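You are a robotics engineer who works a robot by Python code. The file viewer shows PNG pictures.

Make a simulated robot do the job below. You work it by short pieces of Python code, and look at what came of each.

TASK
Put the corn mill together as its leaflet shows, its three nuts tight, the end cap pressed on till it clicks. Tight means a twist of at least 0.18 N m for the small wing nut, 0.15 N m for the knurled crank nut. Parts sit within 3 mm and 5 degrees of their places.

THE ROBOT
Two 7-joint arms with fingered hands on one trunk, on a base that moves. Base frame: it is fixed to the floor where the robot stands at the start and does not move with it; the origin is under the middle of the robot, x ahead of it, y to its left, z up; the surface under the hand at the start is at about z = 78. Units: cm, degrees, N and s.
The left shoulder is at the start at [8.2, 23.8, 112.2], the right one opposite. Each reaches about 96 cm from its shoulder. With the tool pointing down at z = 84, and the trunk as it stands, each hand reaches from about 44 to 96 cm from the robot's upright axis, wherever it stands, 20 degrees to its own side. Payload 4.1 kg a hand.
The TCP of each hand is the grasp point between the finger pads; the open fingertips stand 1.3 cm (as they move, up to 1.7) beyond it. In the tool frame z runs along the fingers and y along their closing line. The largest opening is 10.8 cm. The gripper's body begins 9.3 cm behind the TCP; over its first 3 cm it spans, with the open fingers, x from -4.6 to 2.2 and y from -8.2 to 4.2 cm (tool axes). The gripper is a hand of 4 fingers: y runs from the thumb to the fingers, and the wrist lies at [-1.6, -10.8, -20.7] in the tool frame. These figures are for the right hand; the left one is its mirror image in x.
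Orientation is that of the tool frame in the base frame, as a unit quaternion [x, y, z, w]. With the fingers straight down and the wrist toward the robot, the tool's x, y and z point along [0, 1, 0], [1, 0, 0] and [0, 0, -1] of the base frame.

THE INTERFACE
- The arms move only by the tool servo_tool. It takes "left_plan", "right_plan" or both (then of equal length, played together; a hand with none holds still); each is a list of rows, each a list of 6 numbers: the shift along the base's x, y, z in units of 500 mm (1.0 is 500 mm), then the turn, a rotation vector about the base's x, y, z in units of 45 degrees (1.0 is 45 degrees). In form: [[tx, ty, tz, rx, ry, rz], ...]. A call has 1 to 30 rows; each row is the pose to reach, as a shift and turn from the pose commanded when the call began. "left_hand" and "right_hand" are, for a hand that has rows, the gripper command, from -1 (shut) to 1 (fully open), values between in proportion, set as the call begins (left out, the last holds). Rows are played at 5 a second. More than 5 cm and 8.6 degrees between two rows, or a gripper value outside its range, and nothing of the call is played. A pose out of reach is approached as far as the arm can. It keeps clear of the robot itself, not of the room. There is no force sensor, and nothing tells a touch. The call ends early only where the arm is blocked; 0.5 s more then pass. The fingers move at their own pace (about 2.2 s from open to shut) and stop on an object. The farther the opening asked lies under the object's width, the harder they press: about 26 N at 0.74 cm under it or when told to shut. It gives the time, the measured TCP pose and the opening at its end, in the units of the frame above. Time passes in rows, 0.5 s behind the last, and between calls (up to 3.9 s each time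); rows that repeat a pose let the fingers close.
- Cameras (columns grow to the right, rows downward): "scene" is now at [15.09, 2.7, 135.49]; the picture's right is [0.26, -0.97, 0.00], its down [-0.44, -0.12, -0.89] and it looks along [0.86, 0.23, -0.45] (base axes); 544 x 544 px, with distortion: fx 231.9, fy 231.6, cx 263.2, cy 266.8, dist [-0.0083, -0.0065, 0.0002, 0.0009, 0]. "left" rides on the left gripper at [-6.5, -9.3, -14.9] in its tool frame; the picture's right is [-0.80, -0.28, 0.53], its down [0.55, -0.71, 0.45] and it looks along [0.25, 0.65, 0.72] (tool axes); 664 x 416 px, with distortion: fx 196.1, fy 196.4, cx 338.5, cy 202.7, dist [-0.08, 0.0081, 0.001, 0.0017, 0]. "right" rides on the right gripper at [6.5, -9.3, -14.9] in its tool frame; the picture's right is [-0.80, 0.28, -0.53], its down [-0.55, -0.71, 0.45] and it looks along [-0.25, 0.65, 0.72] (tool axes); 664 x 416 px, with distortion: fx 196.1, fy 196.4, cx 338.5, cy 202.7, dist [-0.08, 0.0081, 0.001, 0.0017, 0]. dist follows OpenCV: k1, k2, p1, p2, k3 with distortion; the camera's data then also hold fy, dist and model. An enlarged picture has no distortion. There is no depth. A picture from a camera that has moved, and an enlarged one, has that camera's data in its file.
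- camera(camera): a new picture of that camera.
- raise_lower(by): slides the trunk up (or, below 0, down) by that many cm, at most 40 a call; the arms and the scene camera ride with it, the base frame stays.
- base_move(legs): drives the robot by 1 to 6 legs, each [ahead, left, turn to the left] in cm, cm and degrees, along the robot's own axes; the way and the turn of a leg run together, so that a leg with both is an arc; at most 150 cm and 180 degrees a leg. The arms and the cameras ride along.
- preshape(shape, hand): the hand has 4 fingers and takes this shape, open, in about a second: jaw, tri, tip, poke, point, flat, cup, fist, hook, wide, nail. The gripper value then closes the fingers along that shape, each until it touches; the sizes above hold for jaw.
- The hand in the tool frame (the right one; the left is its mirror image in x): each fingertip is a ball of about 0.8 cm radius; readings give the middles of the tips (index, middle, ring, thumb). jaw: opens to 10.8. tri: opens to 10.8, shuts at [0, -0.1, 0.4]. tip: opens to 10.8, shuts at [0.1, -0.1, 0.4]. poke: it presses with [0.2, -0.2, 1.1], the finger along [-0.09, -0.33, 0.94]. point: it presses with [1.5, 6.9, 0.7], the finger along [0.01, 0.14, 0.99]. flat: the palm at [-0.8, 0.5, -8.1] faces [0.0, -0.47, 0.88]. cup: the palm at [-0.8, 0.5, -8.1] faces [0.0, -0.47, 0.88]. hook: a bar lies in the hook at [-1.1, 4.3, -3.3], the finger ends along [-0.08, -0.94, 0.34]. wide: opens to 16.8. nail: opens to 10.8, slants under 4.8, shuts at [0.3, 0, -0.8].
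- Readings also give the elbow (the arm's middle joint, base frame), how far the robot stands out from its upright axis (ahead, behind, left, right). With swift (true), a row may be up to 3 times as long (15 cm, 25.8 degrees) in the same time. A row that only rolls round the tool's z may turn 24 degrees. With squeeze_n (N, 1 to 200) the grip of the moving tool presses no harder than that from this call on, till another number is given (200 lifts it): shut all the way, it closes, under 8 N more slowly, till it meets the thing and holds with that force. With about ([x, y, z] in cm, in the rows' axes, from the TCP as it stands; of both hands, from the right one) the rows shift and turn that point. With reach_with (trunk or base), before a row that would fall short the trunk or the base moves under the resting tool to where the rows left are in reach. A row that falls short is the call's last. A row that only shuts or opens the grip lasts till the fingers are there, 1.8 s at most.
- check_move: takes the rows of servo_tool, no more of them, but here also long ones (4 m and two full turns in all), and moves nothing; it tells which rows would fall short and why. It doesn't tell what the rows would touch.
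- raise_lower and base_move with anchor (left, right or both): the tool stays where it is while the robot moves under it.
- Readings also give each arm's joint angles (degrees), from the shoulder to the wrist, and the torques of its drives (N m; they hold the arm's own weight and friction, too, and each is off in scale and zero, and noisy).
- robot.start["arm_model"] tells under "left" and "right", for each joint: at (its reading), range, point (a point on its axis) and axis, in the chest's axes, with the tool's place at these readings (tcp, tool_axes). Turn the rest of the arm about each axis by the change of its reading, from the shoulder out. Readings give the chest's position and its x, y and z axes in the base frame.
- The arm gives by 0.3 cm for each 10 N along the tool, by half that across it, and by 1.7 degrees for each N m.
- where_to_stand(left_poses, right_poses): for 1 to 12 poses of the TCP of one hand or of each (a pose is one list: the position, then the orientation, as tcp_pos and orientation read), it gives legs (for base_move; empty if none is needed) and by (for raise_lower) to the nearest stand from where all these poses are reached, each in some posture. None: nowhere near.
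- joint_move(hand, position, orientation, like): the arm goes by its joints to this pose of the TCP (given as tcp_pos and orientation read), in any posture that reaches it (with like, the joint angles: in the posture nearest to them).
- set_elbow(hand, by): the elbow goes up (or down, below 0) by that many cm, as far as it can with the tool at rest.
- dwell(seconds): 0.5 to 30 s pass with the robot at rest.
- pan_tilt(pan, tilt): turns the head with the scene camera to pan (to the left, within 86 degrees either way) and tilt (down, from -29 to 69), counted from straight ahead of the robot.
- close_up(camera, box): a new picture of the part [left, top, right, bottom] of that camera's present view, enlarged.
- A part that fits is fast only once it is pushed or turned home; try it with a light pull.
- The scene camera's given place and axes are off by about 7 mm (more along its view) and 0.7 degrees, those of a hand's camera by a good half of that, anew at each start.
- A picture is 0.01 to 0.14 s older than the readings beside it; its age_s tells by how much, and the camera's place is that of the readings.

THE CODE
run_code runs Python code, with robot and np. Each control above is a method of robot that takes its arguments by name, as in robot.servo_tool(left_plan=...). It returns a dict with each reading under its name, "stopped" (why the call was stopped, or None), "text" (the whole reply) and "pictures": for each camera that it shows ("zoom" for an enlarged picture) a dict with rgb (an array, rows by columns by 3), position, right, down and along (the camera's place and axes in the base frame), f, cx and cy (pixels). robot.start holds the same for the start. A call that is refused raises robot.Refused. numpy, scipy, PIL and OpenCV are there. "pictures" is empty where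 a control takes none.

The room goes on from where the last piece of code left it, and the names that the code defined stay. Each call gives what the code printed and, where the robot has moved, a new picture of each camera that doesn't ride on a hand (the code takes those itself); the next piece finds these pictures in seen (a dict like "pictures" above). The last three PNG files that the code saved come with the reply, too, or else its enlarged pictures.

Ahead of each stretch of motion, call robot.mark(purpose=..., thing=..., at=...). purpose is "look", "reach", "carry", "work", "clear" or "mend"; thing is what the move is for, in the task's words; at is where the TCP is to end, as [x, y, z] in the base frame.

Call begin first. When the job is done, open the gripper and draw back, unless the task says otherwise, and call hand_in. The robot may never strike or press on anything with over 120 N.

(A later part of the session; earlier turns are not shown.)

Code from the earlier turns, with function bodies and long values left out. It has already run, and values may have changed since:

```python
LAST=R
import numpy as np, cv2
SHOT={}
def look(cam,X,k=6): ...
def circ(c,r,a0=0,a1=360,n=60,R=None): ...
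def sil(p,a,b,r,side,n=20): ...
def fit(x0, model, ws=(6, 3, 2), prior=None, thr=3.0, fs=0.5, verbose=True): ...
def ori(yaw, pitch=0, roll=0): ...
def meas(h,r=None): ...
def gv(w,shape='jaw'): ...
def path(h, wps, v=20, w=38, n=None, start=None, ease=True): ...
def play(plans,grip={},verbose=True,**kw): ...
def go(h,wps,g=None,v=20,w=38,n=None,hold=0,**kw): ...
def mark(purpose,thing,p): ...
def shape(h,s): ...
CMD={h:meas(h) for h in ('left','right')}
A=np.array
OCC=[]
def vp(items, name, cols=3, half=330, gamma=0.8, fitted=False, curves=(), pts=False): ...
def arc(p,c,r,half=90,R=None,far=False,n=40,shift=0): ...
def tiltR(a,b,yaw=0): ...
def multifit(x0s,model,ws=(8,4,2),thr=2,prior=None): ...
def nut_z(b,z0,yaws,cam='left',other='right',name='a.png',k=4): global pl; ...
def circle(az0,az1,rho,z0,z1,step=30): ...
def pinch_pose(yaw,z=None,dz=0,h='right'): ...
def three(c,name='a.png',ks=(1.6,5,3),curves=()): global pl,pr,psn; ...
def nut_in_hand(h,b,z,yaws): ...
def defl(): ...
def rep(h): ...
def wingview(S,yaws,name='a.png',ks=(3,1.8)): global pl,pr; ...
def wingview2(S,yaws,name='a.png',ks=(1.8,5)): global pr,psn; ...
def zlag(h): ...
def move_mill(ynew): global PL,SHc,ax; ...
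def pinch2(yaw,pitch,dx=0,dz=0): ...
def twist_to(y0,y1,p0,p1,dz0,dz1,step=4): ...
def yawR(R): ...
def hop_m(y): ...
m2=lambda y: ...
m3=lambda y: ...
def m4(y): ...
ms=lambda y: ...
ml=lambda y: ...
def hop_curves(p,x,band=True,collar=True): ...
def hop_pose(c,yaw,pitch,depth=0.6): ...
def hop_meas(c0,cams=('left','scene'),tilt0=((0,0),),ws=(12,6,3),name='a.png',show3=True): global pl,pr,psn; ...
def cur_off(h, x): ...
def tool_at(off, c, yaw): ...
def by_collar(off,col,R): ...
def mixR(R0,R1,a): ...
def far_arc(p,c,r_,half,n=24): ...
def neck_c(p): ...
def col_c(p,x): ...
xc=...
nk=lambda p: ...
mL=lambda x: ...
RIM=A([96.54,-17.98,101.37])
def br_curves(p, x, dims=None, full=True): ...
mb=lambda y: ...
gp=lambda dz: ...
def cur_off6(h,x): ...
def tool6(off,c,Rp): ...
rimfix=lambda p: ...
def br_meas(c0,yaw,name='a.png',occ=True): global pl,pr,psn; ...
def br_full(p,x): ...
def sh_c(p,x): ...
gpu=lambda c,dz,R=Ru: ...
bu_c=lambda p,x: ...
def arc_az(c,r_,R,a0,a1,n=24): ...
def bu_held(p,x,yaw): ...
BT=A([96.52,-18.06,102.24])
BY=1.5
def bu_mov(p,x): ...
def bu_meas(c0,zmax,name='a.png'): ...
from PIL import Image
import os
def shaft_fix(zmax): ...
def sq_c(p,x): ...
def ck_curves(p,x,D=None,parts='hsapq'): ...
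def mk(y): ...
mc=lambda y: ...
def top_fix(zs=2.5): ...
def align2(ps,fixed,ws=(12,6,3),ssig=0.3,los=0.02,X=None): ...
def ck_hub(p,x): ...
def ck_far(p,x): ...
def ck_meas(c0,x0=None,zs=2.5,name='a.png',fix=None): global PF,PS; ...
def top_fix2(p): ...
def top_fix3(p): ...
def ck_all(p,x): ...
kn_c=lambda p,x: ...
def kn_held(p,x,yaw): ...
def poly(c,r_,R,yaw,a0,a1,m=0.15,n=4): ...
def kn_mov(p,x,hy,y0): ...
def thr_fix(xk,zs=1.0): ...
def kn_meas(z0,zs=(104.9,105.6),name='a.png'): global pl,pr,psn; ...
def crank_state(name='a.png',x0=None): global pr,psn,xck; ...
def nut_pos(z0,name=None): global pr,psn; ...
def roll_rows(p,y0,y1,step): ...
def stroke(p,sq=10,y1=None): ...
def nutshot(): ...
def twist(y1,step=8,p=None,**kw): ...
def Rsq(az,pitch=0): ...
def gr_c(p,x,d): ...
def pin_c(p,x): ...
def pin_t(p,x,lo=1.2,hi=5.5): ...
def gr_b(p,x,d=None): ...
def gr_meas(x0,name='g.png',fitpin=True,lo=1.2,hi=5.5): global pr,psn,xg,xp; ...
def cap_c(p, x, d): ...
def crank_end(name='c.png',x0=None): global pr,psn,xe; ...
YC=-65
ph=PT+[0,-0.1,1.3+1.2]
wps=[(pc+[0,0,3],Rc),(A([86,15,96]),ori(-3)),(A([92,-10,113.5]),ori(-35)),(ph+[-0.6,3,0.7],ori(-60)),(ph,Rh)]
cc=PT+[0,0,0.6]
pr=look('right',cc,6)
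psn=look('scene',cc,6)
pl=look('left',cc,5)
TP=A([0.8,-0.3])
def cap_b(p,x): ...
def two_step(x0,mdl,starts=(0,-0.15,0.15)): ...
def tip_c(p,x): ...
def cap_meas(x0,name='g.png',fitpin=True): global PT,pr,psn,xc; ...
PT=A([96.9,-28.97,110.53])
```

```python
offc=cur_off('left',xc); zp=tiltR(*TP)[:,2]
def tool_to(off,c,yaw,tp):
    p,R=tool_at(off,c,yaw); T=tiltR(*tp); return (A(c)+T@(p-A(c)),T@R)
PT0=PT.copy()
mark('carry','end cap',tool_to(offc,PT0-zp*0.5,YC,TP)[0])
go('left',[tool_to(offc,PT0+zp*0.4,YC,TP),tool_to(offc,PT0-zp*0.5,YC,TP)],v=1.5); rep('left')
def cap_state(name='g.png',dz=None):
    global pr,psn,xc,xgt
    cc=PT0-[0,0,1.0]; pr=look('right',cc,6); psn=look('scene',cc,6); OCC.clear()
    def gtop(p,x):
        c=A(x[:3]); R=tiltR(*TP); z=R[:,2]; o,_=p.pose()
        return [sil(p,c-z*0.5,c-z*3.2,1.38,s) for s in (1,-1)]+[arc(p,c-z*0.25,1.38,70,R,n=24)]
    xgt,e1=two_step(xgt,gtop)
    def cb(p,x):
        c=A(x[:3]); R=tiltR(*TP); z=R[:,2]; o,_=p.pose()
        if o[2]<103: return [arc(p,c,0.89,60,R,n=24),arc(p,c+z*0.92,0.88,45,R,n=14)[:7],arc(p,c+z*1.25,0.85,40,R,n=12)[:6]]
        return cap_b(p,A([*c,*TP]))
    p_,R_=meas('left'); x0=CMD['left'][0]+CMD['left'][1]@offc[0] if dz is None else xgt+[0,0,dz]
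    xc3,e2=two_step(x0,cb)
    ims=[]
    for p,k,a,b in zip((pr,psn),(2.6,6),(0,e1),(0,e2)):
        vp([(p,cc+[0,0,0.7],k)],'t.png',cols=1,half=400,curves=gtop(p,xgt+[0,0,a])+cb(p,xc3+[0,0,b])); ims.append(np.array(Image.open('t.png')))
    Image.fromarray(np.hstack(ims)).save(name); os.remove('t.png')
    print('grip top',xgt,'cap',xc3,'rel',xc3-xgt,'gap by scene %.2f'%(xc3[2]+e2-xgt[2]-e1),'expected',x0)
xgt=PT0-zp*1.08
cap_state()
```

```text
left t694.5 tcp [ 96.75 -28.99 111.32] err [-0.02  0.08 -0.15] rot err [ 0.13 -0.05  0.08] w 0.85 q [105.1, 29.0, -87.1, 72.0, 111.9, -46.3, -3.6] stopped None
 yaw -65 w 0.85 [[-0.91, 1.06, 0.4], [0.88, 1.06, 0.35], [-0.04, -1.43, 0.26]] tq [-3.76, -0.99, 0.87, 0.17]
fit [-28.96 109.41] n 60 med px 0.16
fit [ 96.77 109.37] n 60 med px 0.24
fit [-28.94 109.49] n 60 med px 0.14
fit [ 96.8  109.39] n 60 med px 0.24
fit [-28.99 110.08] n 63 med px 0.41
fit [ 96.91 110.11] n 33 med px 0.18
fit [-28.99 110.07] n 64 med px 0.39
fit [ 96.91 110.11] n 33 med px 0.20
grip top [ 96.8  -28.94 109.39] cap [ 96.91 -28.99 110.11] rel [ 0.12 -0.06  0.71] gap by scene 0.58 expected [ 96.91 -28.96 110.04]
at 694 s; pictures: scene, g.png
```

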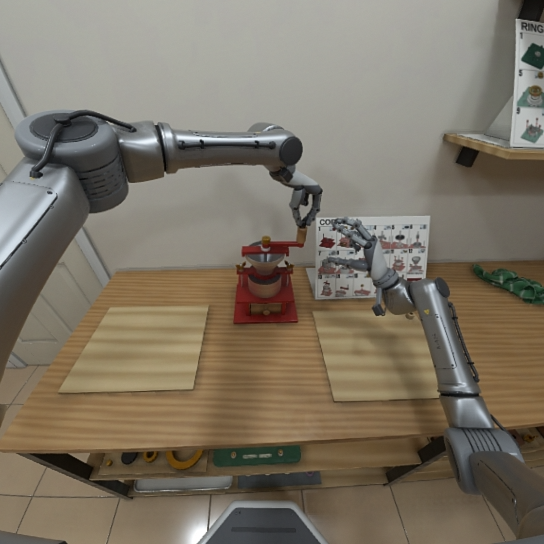

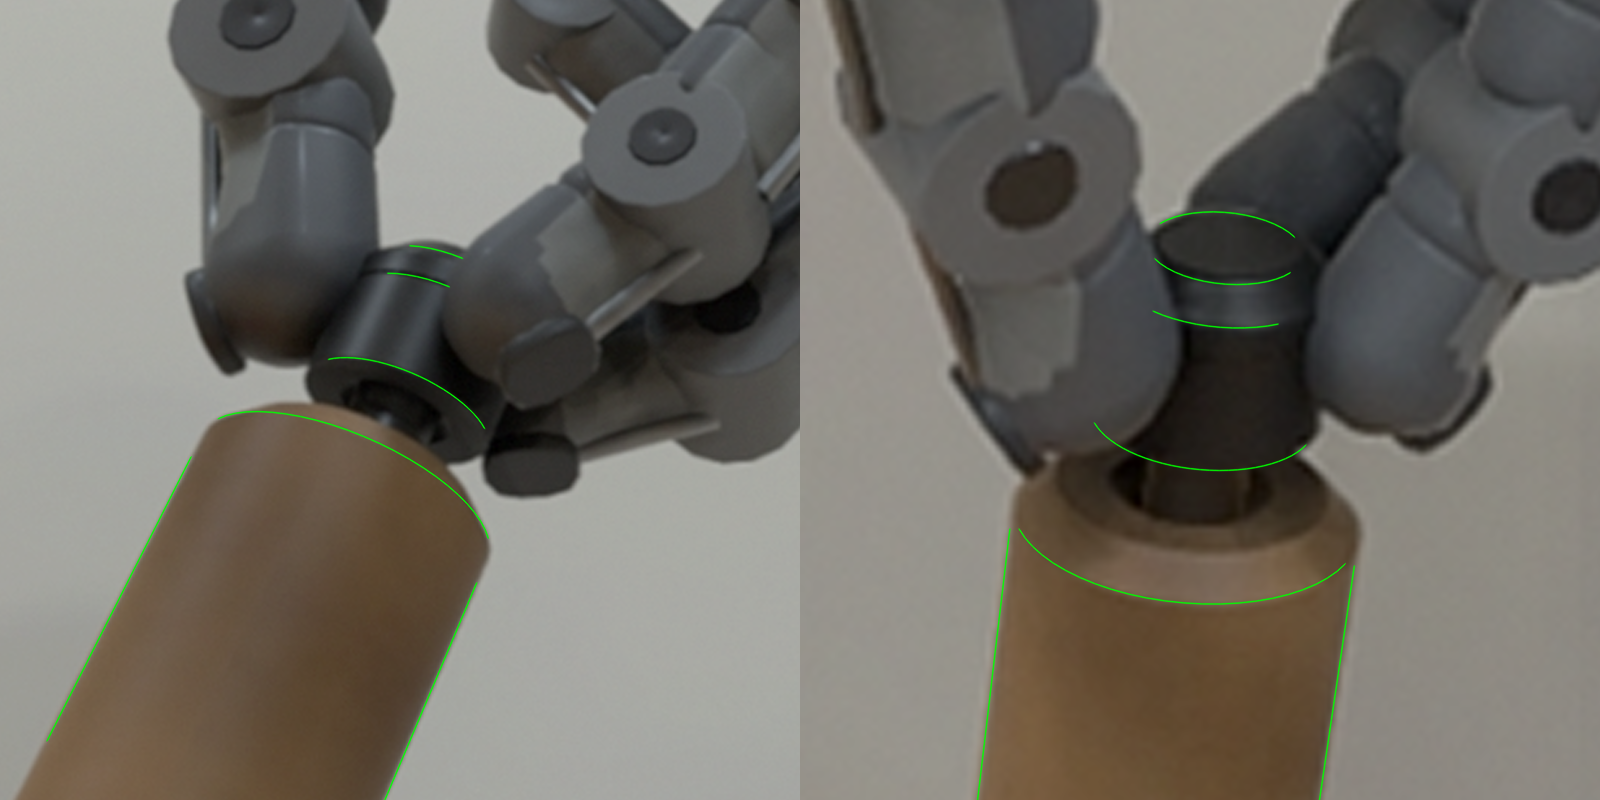

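```python
mark('work','end cap',tool_to(offc,PT0-zp*1.1,YC,TP)[0])
go('left',[tool_to(offc,PT0-zp*1.1+[0,-0.02,0],YC,TP)],v=0.8); rep('left')
cap_state(dz=0.3)
crank_end()
```

```text
left t696.0 tcp [ 96.74 -28.96 111.05] err [-0.03  0.13  0.18] rot err [ 0.03 -0.28  0.08] w 0.84 q [104.7, 28.9, -87.2, 72.1, 111.5, -45.9, -3.5] stopped None
 yaw -65 w 0.84 [[-0.98, 1.13, 0.53], [0.88, 1.06, 0.35], [-0.04, -1.43, 0.26]] tq [-3.41, -0.82, 0.26, 0.08]
fit [-29.02 109.42] n 64 med px 0.19
fit [ 96.75 109.33] n 64 med px 0.37
fit [-29.02 109.44] n 64 med px 0.20
fit [ 96.76 109.34] n 63 med px 0.33
fit [-29.06 109.78] n 56 med px 0.48
fit [ 96.85 109.72] n 33 med px 0.20
fit [-29.08 109.74] n 56 med px 0.47
fit [ 96.83 109.7 ] n 33 med px 0.22
grip top [ 96.76 -29.02 109.34] cap [ 96.83 -29.08 109.7 ] rel [ 0.07 -0.06  0.36] gap by scene 0.29 expected [ 96.76 -29.02 109.64]
fit [ 96.45 -18.43 104.62   0.99  -1.13   1.93] n 254 med px 0.41
pin hub top [ 96.81 -28.92 104.43] pin top [ 96.69 -29.03 110.48]
at 696 s; pictures: scene, g.png, c.png
```

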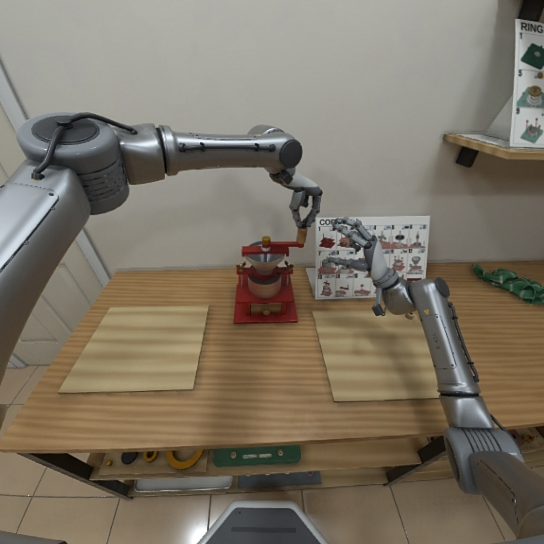

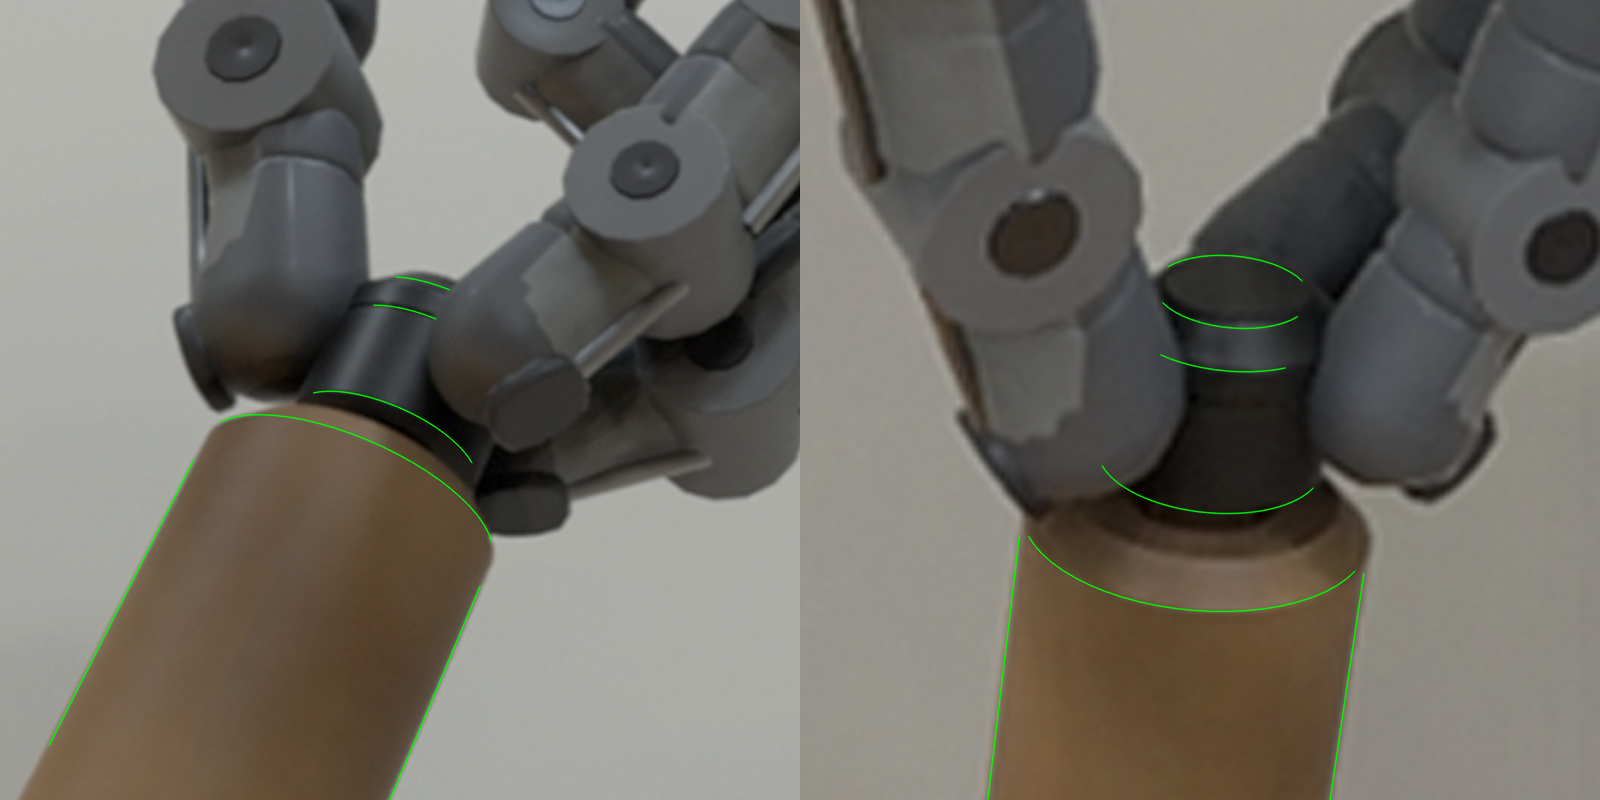

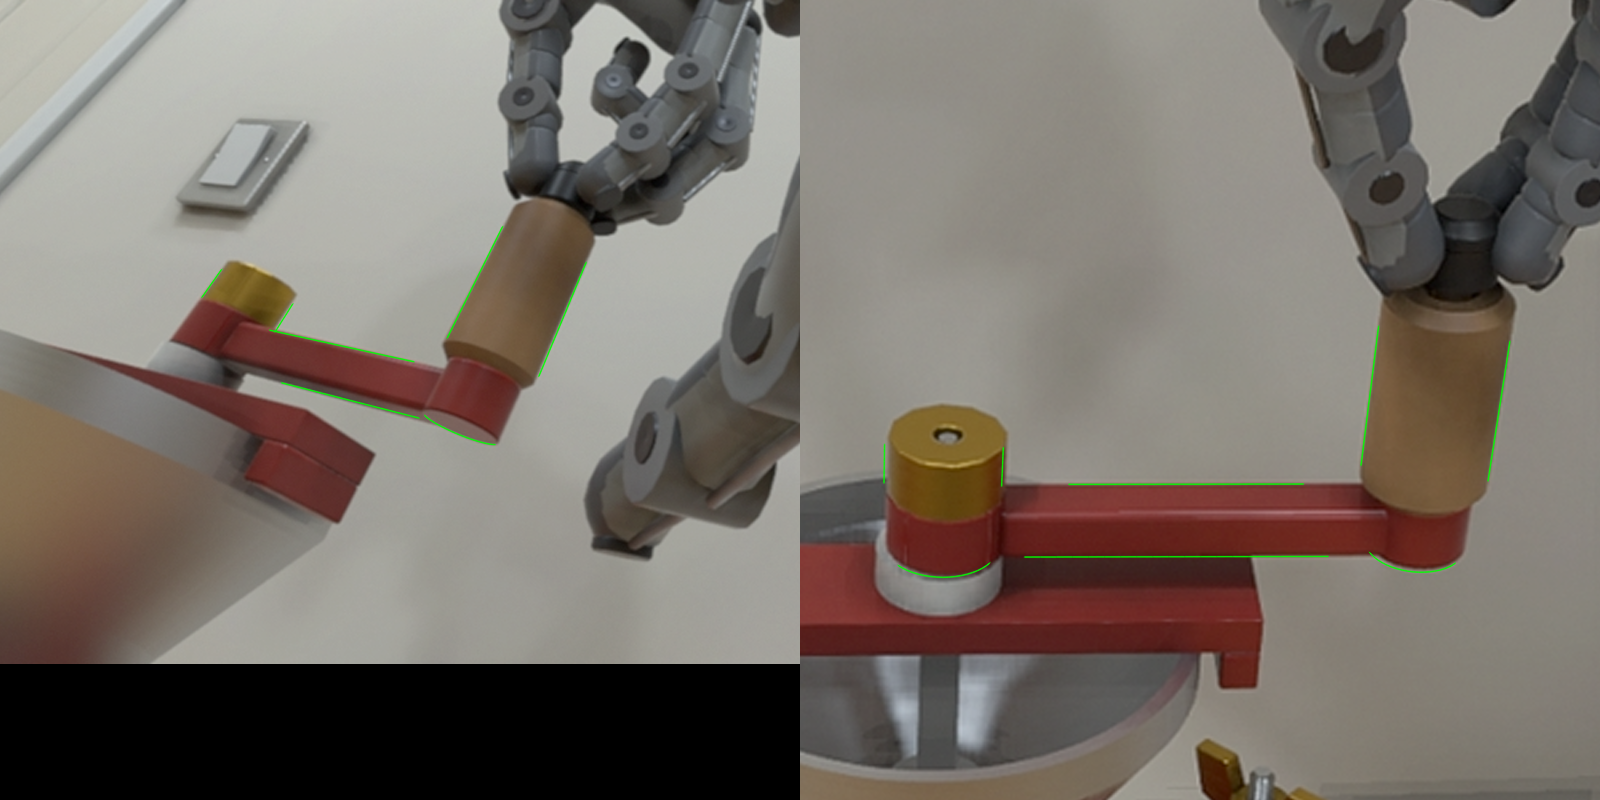

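```python
def top_state():
    p=look('scene',RIM+[0,0,0],6); SHOT.pop(p.shot,None); OCC.clear()
    rf=lambda y:[(p,c) for c in [arc(p,A([y[0],y[1],RIM[2]]),6.2,70,tiltR(y[2],0),n=40),arc(p,A([y[0],y[1],RIM[2]]),5.82,70,tiltR(y[2],0),n=40),arc(p,A([y[0],y[1],RIM[2]-1.15]),6.2,60,tiltR(y[2],0),n=30)]]
    yr=fit([RIM[0],RIM[1],0],rf,ws=(6,3,2),verbose=False)
    yb=fit([BT[0],BT[1],BY],lambda y:[(p,c) for c in br_full(p,[y[0],y[1],102.24,0,0,y[2]])[:4]+br_full(p,[y[0],y[1],102.24,0,0,y[2]])[5:]],ws=(8,4,2),verbose=False)
    print('rim',yr-[RIM[0],RIM[1],0],'bridge',yb-[BT[0],BT[1],0]); return p
top_state()
go('left',[tool_to(offc,PT0-zp*1.4+[0,-0.04,0],YC,TP)],v=0.6); rep('left')
cap_state(dz=0.25)
top_state(); crank_end()
```

```text
rim [-0.06 -0.11  0.41] bridge [-0.1  -0.2   0.92]
left t697.3 tcp [ 96.72 -29.11 110.95] err [-0.06 -0.01  0.38] rot err [ 0.03 -0.28  0.08] w 0.91 q [104.6, 28.9, -87.2, 72.3, 111.3, -45.6, -3.3] stopped None
 yaw -65 w 0.91 [[-1.0, 0.99, 0.38], [0.88, 1.06, 0.35], [-0.04, -1.43, 0.26]] tq [-3.31, -0.72, -0.28, 0.02]
fit [-29.11 109.36] n 63 med px 0.23
fit [ 96.68 109.29] n 63 med px 0.46
fit [-29.09 109.4 ] n 63 med px 0.22
fit [ 96.7 109.3] n 62 med px 0.49
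fit [-29.13 109.32] n 67 med px 0.68
fit [ 96.63 109.41] n 30 med px 0.37
fit [-29.11 109.36] n 68 med px 0.85
fit [ 96.65 109.42] n 30 med px 0.33
grip top [ 96.7  -29.09 109.3 ] cap [ 96.65 -29.11 109.42] rel [-0.05 -0.02  0.12] gap by scene -0.05 expected [ 96.7  -29.09 109.55]
rim [-0.03 -0.15  0.75] bridge [-0.1  -0.24  0.3 ]
fit [ 96.46 -18.48 104.64   1.32  -1.35   1.7 ] n 254 med px 0.40
pin hub top [ 96.78 -28.97 104.39] pin top [ 96.63 -29.11 110.44]
at 697 s; pictures: scene, g.png, c.png
```

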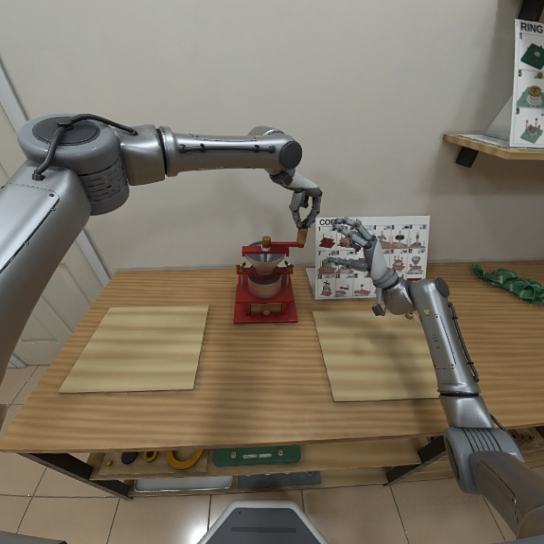

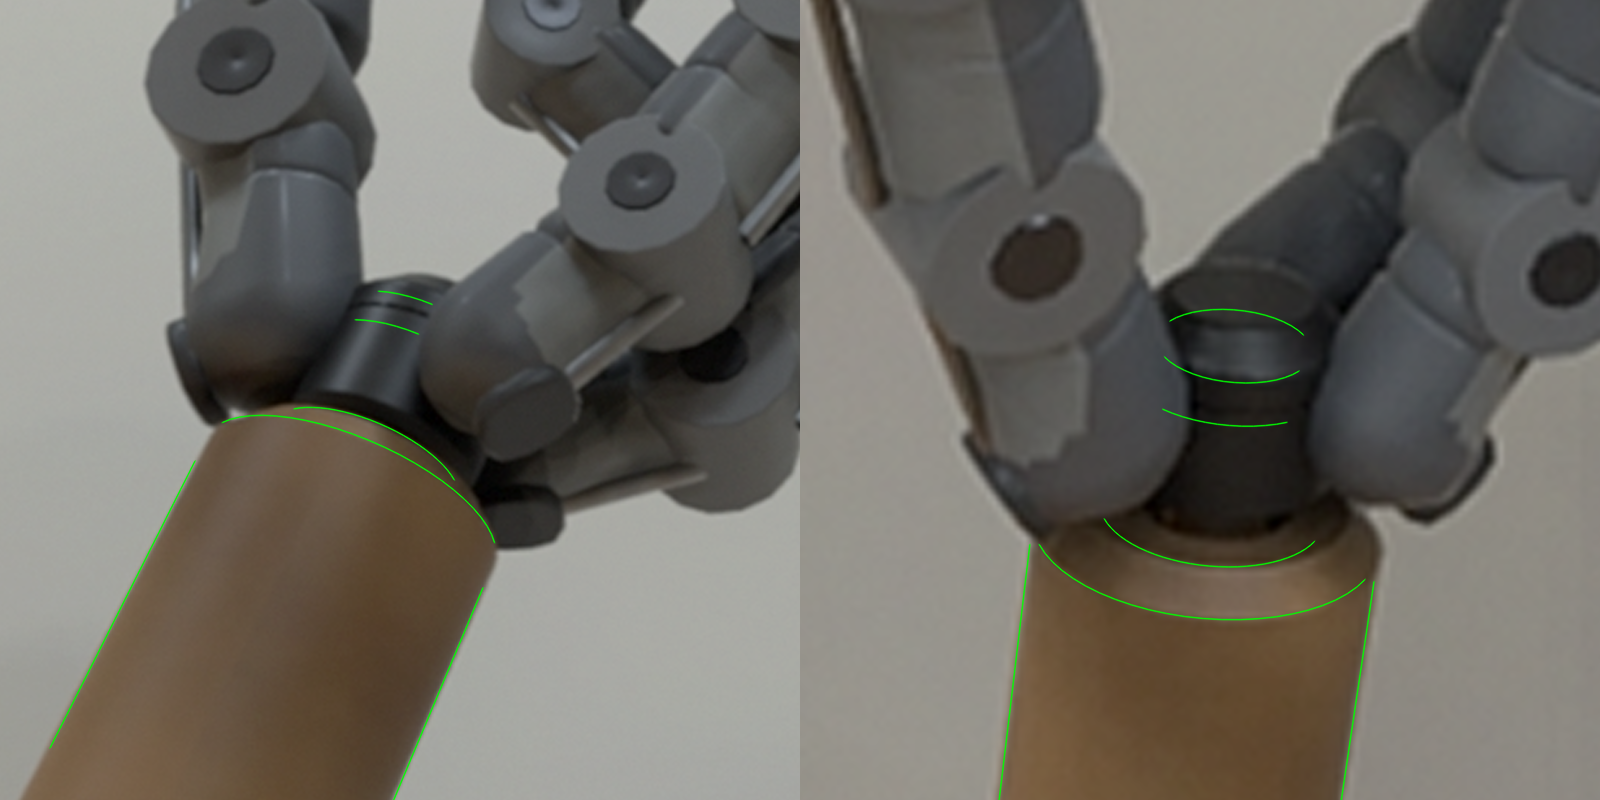

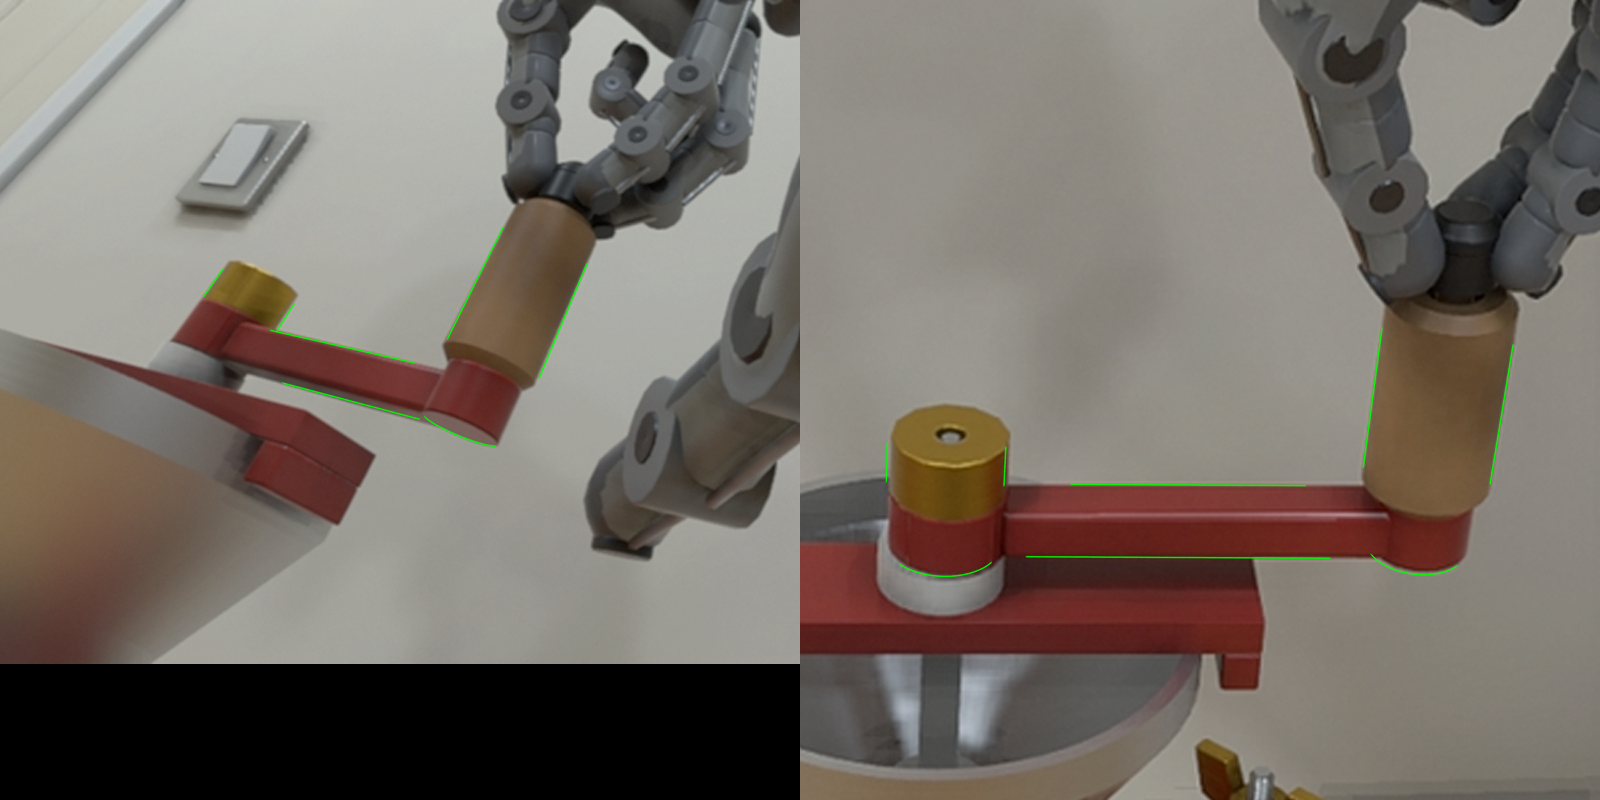

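```python
pA=(pr,psn)
cc=PT0-[0,0,0.3]; pA=(look('right',cc,6),look('scene',cc,6))
go('left',[tool_to(offc,PT0-zp*0.35+[0,0.1,0],YC,TP)],v=1.2); rep('left')
pB=(look('right',cc,6),look('scene',cc,6))
vp([(pA[0],cc,2.6),(pA[1],cc,6),(pB[0],cc,2.6),(pB[1],cc,6)],'g.png',cols=2,half=330)
top_state(); crank_end()
```

```text
left t699.1 tcp [ 96.62 -28.87 111.58] err [-0.16  0.1  -0.04] rot err [ 0.13 -0.05  0.19] w 0.84 q [104.9, 29.1, -86.6, 72.1, 111.5, -46.7, -3.5] stopped None
 yaw -65 w 0.84 [[-1.0, 0.99, 0.38], [0.98, 1.02, 0.46], [-0.04, -1.43, 0.26]] tq [-4.02, -0.89, 0.81, 0.14]
rim [-0.06 -0.08  0.28] bridge [-0.12 -0.17  0.97]
fit [ 96.48 -18.4  104.63   0.73  -1.2    1.59] n 255 med px 0.41
pin hub top [ 96.78 -28.9  104.48] pin top [ 96.65 -28.97 110.53]
at 699 s; pictures: scene, g.png, c.png
```

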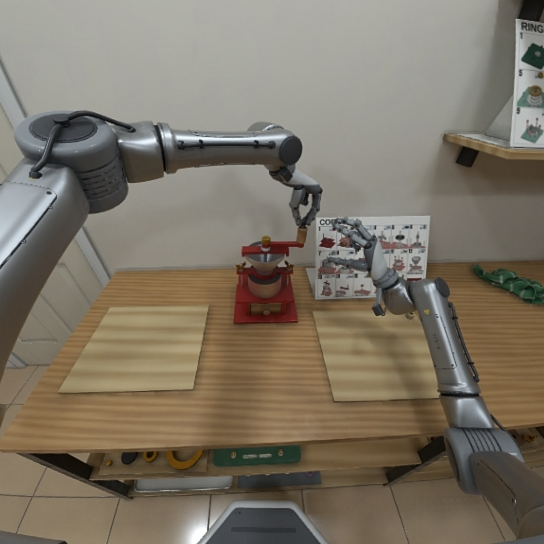

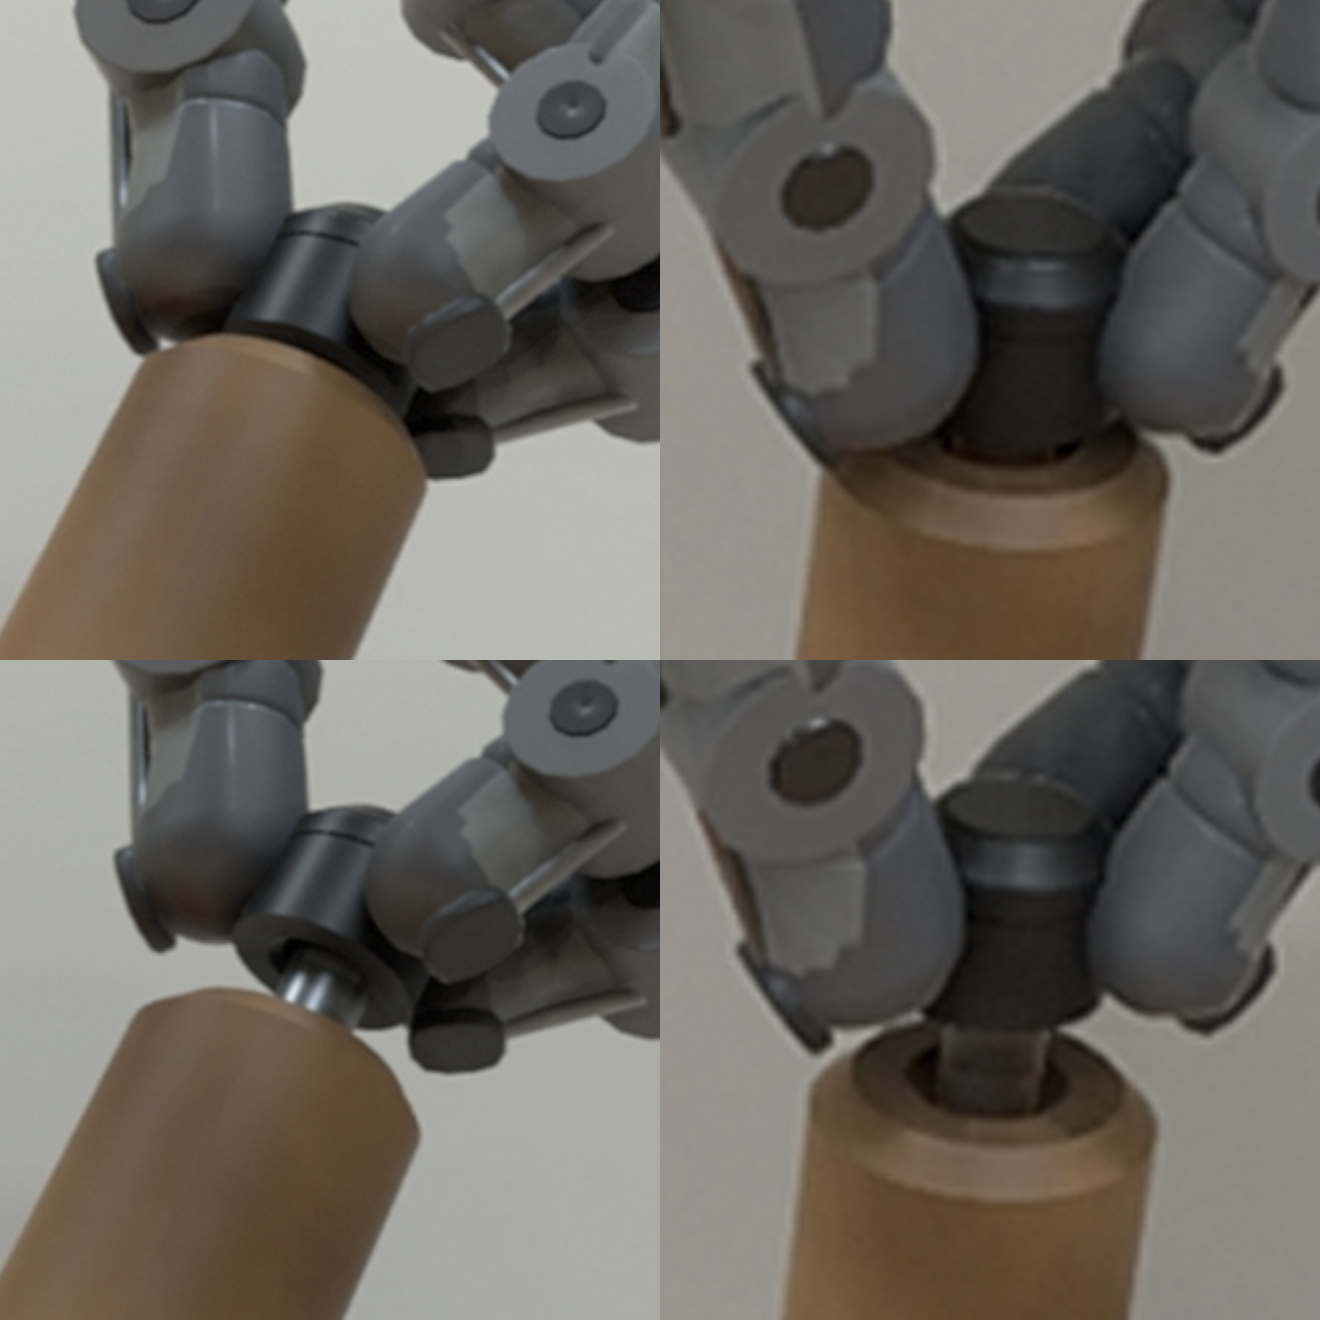

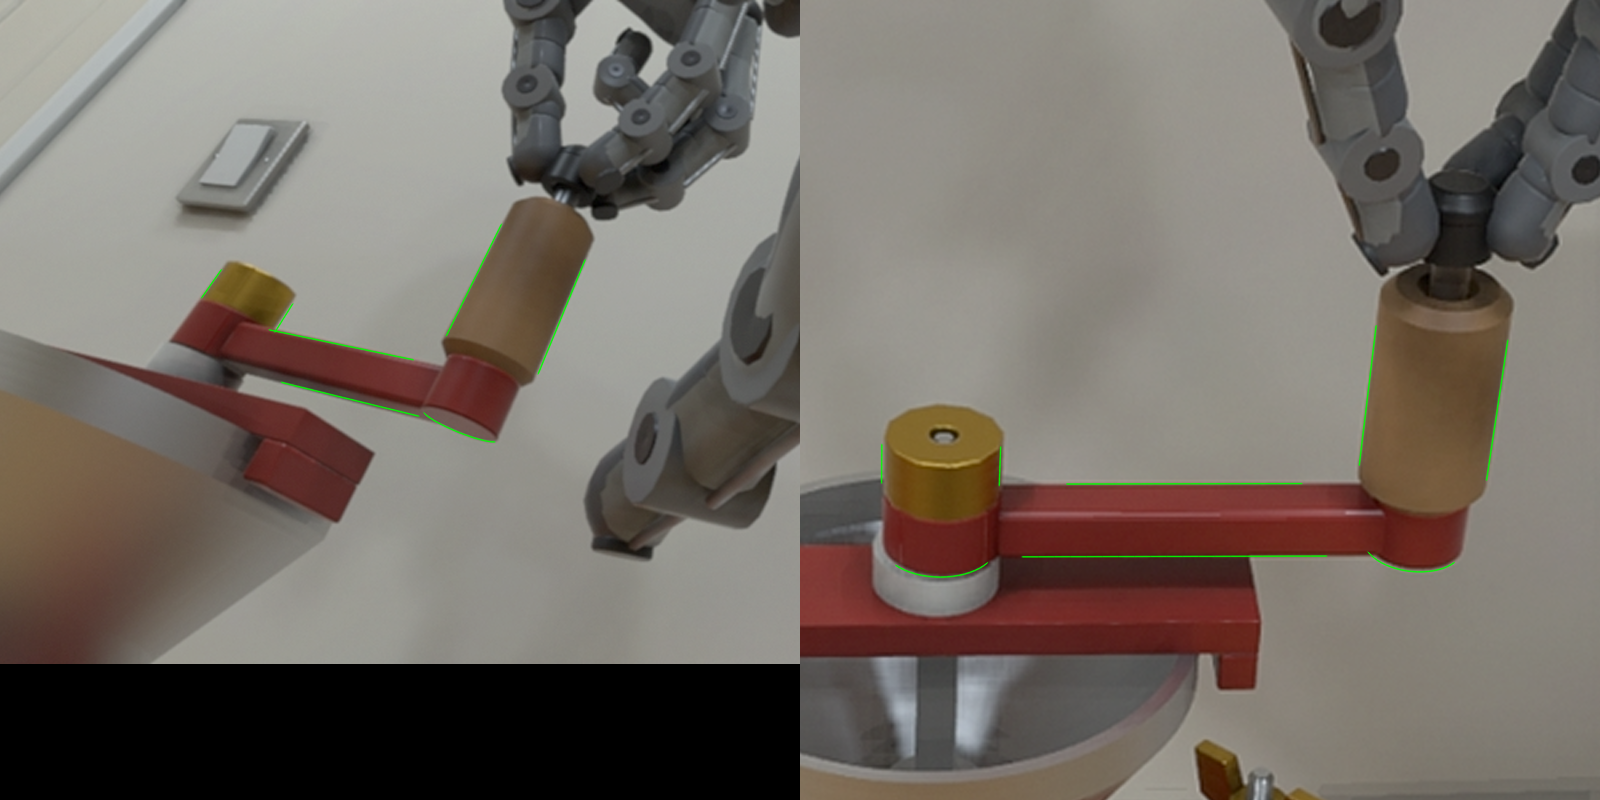

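```python
mark('work','end cap',tool_to(offc,PT0-zp*0.95,YC,TP)[0])
go('left',[tool_to(offc,PT0+zp*0.55+[0,0.05,0],YC,TP)],v=2)
cc=PT0-[0,0,0.0]; pB=(look('right',cc,6),look('scene',cc,6))
x0=CMD['left'][0]+CMD['left'][1]@offc[0]
PT=A([96.75,-28.97,110.53]); cap_meas([*(x0+[-0.1,0,0.1]),1,0])
```

```text
left t700.8 tcp [ 96.76 -28.97 112.58] err [-0.01  0.06  0.06] rot err [ 0.13 -0.05  0.19] w 0.83 q [105.4, 29.2, -85.9, 71.6, 111.8, -47.7, -3.7] stopped None
fit [-29.01 110.63] n 36 med px 0.15
fit [ 96.72 110.54] n 40 med px 0.14
fit [-29.   110.64] n 36 med px 0.15
fit [ 96.73 110.55] n 40 med px 0.14
fit [-28.9  111.28] n 66 med px 0.57
fit [ 96.77 111.24   2.53   1.96] n 94 med px 0.23
fit [-28.88 111.26] n 69 med px 0.45
fit [ 96.8  111.25   2.49   1.99] n 95 med px 0.21
pin top [ 96.73 -29.   110.55] rel [0.07 0.12 0.71] lateral [0.07 0.13 0.  ] tilt [1.69 2.29] dz 0.09593882952438548 0.0035919661461321084
at 701 s; pictures: scene, g.png
```

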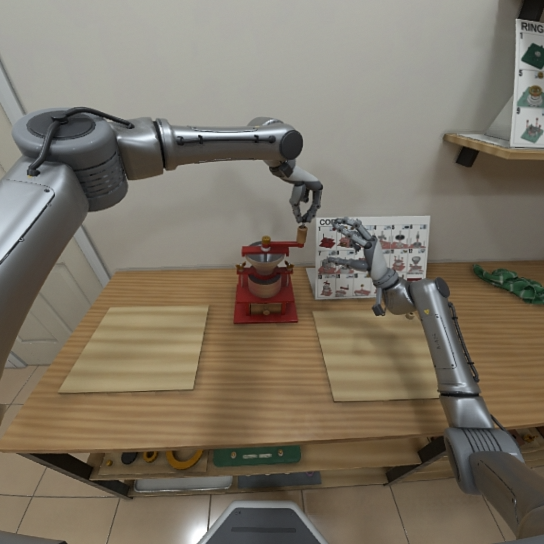

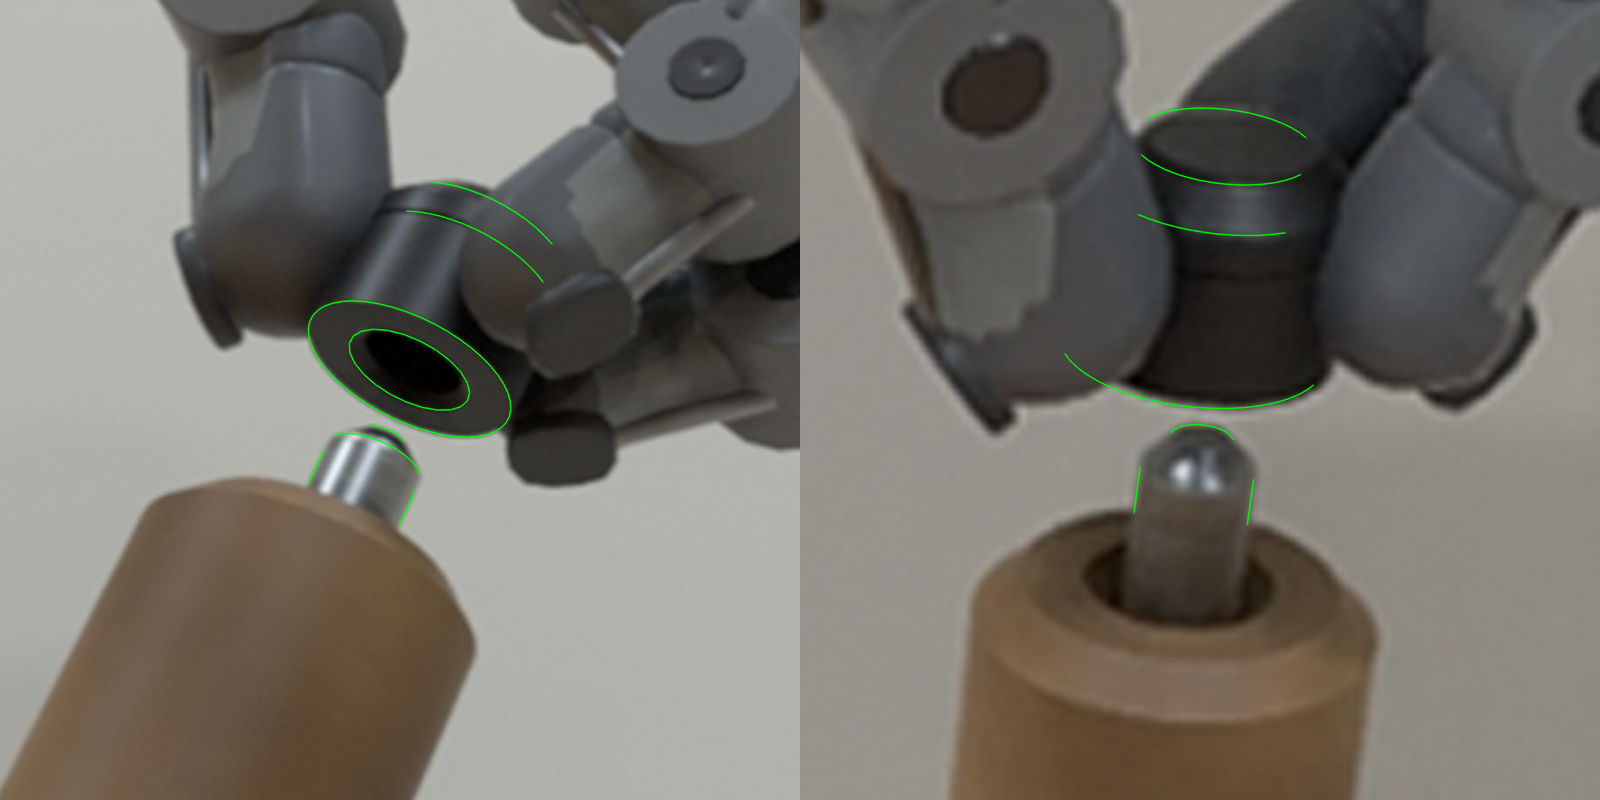

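```python
offc=cur_off('left',xc); PT0=PT.copy()
tgt=tool_to(offc,PT0-zp*0.76+[0,0.03,0],YC,TP)
mark('carry','end cap',tgt[0])
go('left',[tool_to(offc,PT0+zp*0.25+[0,0.03,0],YC,TP),tgt],v=1.5)
cc=PT0-[0,0,0.3]; pA=(look('right',cc,6),look('scene',cc,6))
vp([(pA[0],cc,2.6),(pA[1],cc,6)],'g.png',cols=2,half=330)
```

```text
left t702.5 tcp [ 96.54 -29.04 111.05] err [-0.11  0.04  0.  ] rot err [ 0.16 -0.1   0.26] w 0.83 q [104.9, 30.8, -88.8, 76.2, 109.3, -41.4, -1.1] stopped None
at 702 s; pictures: scene, g.png
```

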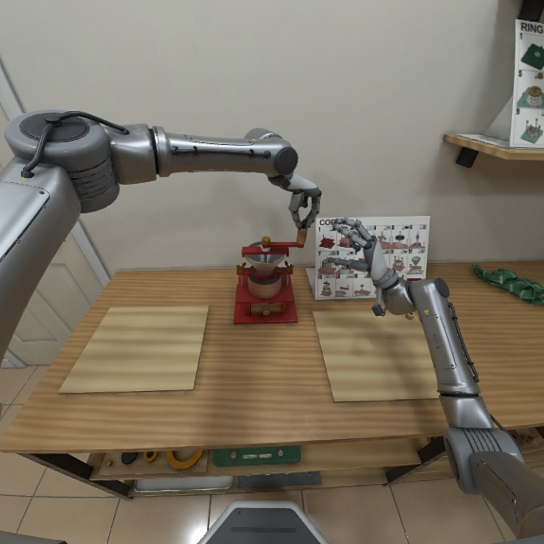

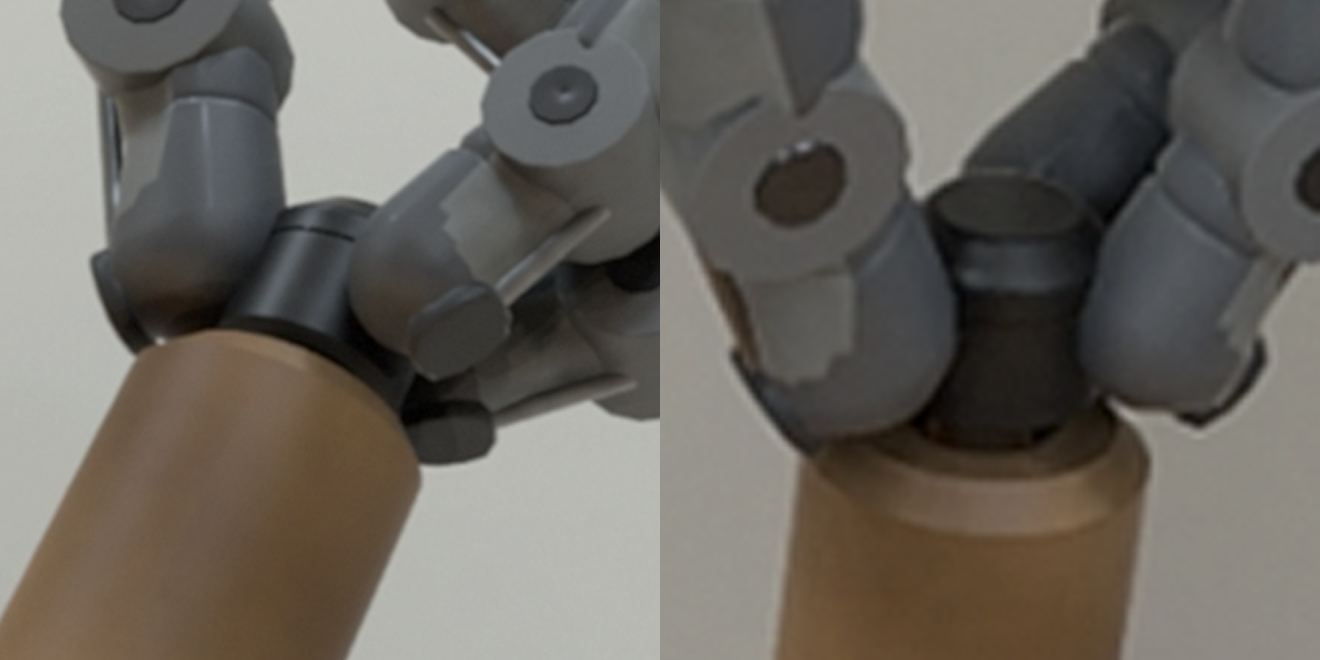

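```python
p1,R1=CMD['left']
LW=(p1+[0,2.0,8.5],ori(YC))
mark('clear','end cap',LW[0])
play({'left':[(p1,R1)]*3+path('left',[(p1+[0,0,2],R1),LW],v=10)},{'left':gv(3.2,'tri')},verbose=True,squeeze_n=200)
mark('reach','end cap',A([96.7,-28.9,107.2]))
shape('right','tip'); rep('right'); print(LAST['right_fingertips'],LAST['right_width'])
crank_end()
cc=PT0-[0,0,0.3]; pA=(look('right',cc,6),look('scene',cc,6),look('left',cc,6))
vp([(pA[0],cc,2.6),(pA[1],cc,6),(pA[2],cc,2.6)],'g.png',cols=3,half=330)
```

```text
left t705.8 tcp [ 96.61 -27.07 119.56] err [-0.04  0.02  0.01] rot err [ 0.   -0.11  0.07] w 3.24 q [109.3, 30.4, -82.2, 66.4, 116.8, -56.9, -7.7] stopped None
right tip 9.97 [[-0.1, 6.19, 0.33], [-0.94, -0.41, -4.87], [-2.68, -0.86, -5.99], [-0.66, -6.04, 0.23]]
 yaw 173 w 9.97 [[-0.1, 6.19, 0.33], [-0.94, -0.41, -4.87], [-0.66, -6.04, 0.23]] tq [7.11, 1.0, 0.52, 0.41]
[[-0.1, 6.19, 0.33], [-0.94, -0.41, -4.87], [-2.68, -0.86, -5.99], [-0.66, -6.04, 0.23]] 9.97
fit [ 96.46 -18.41 104.63   0.71  -1.53   1.36] n 255 med px 0.44
pin hub top [ 96.71 -28.91 104.49] pin top [ 96.55 -28.99 110.53]
at 710 s; pictures: scene, c.png, g.png
```

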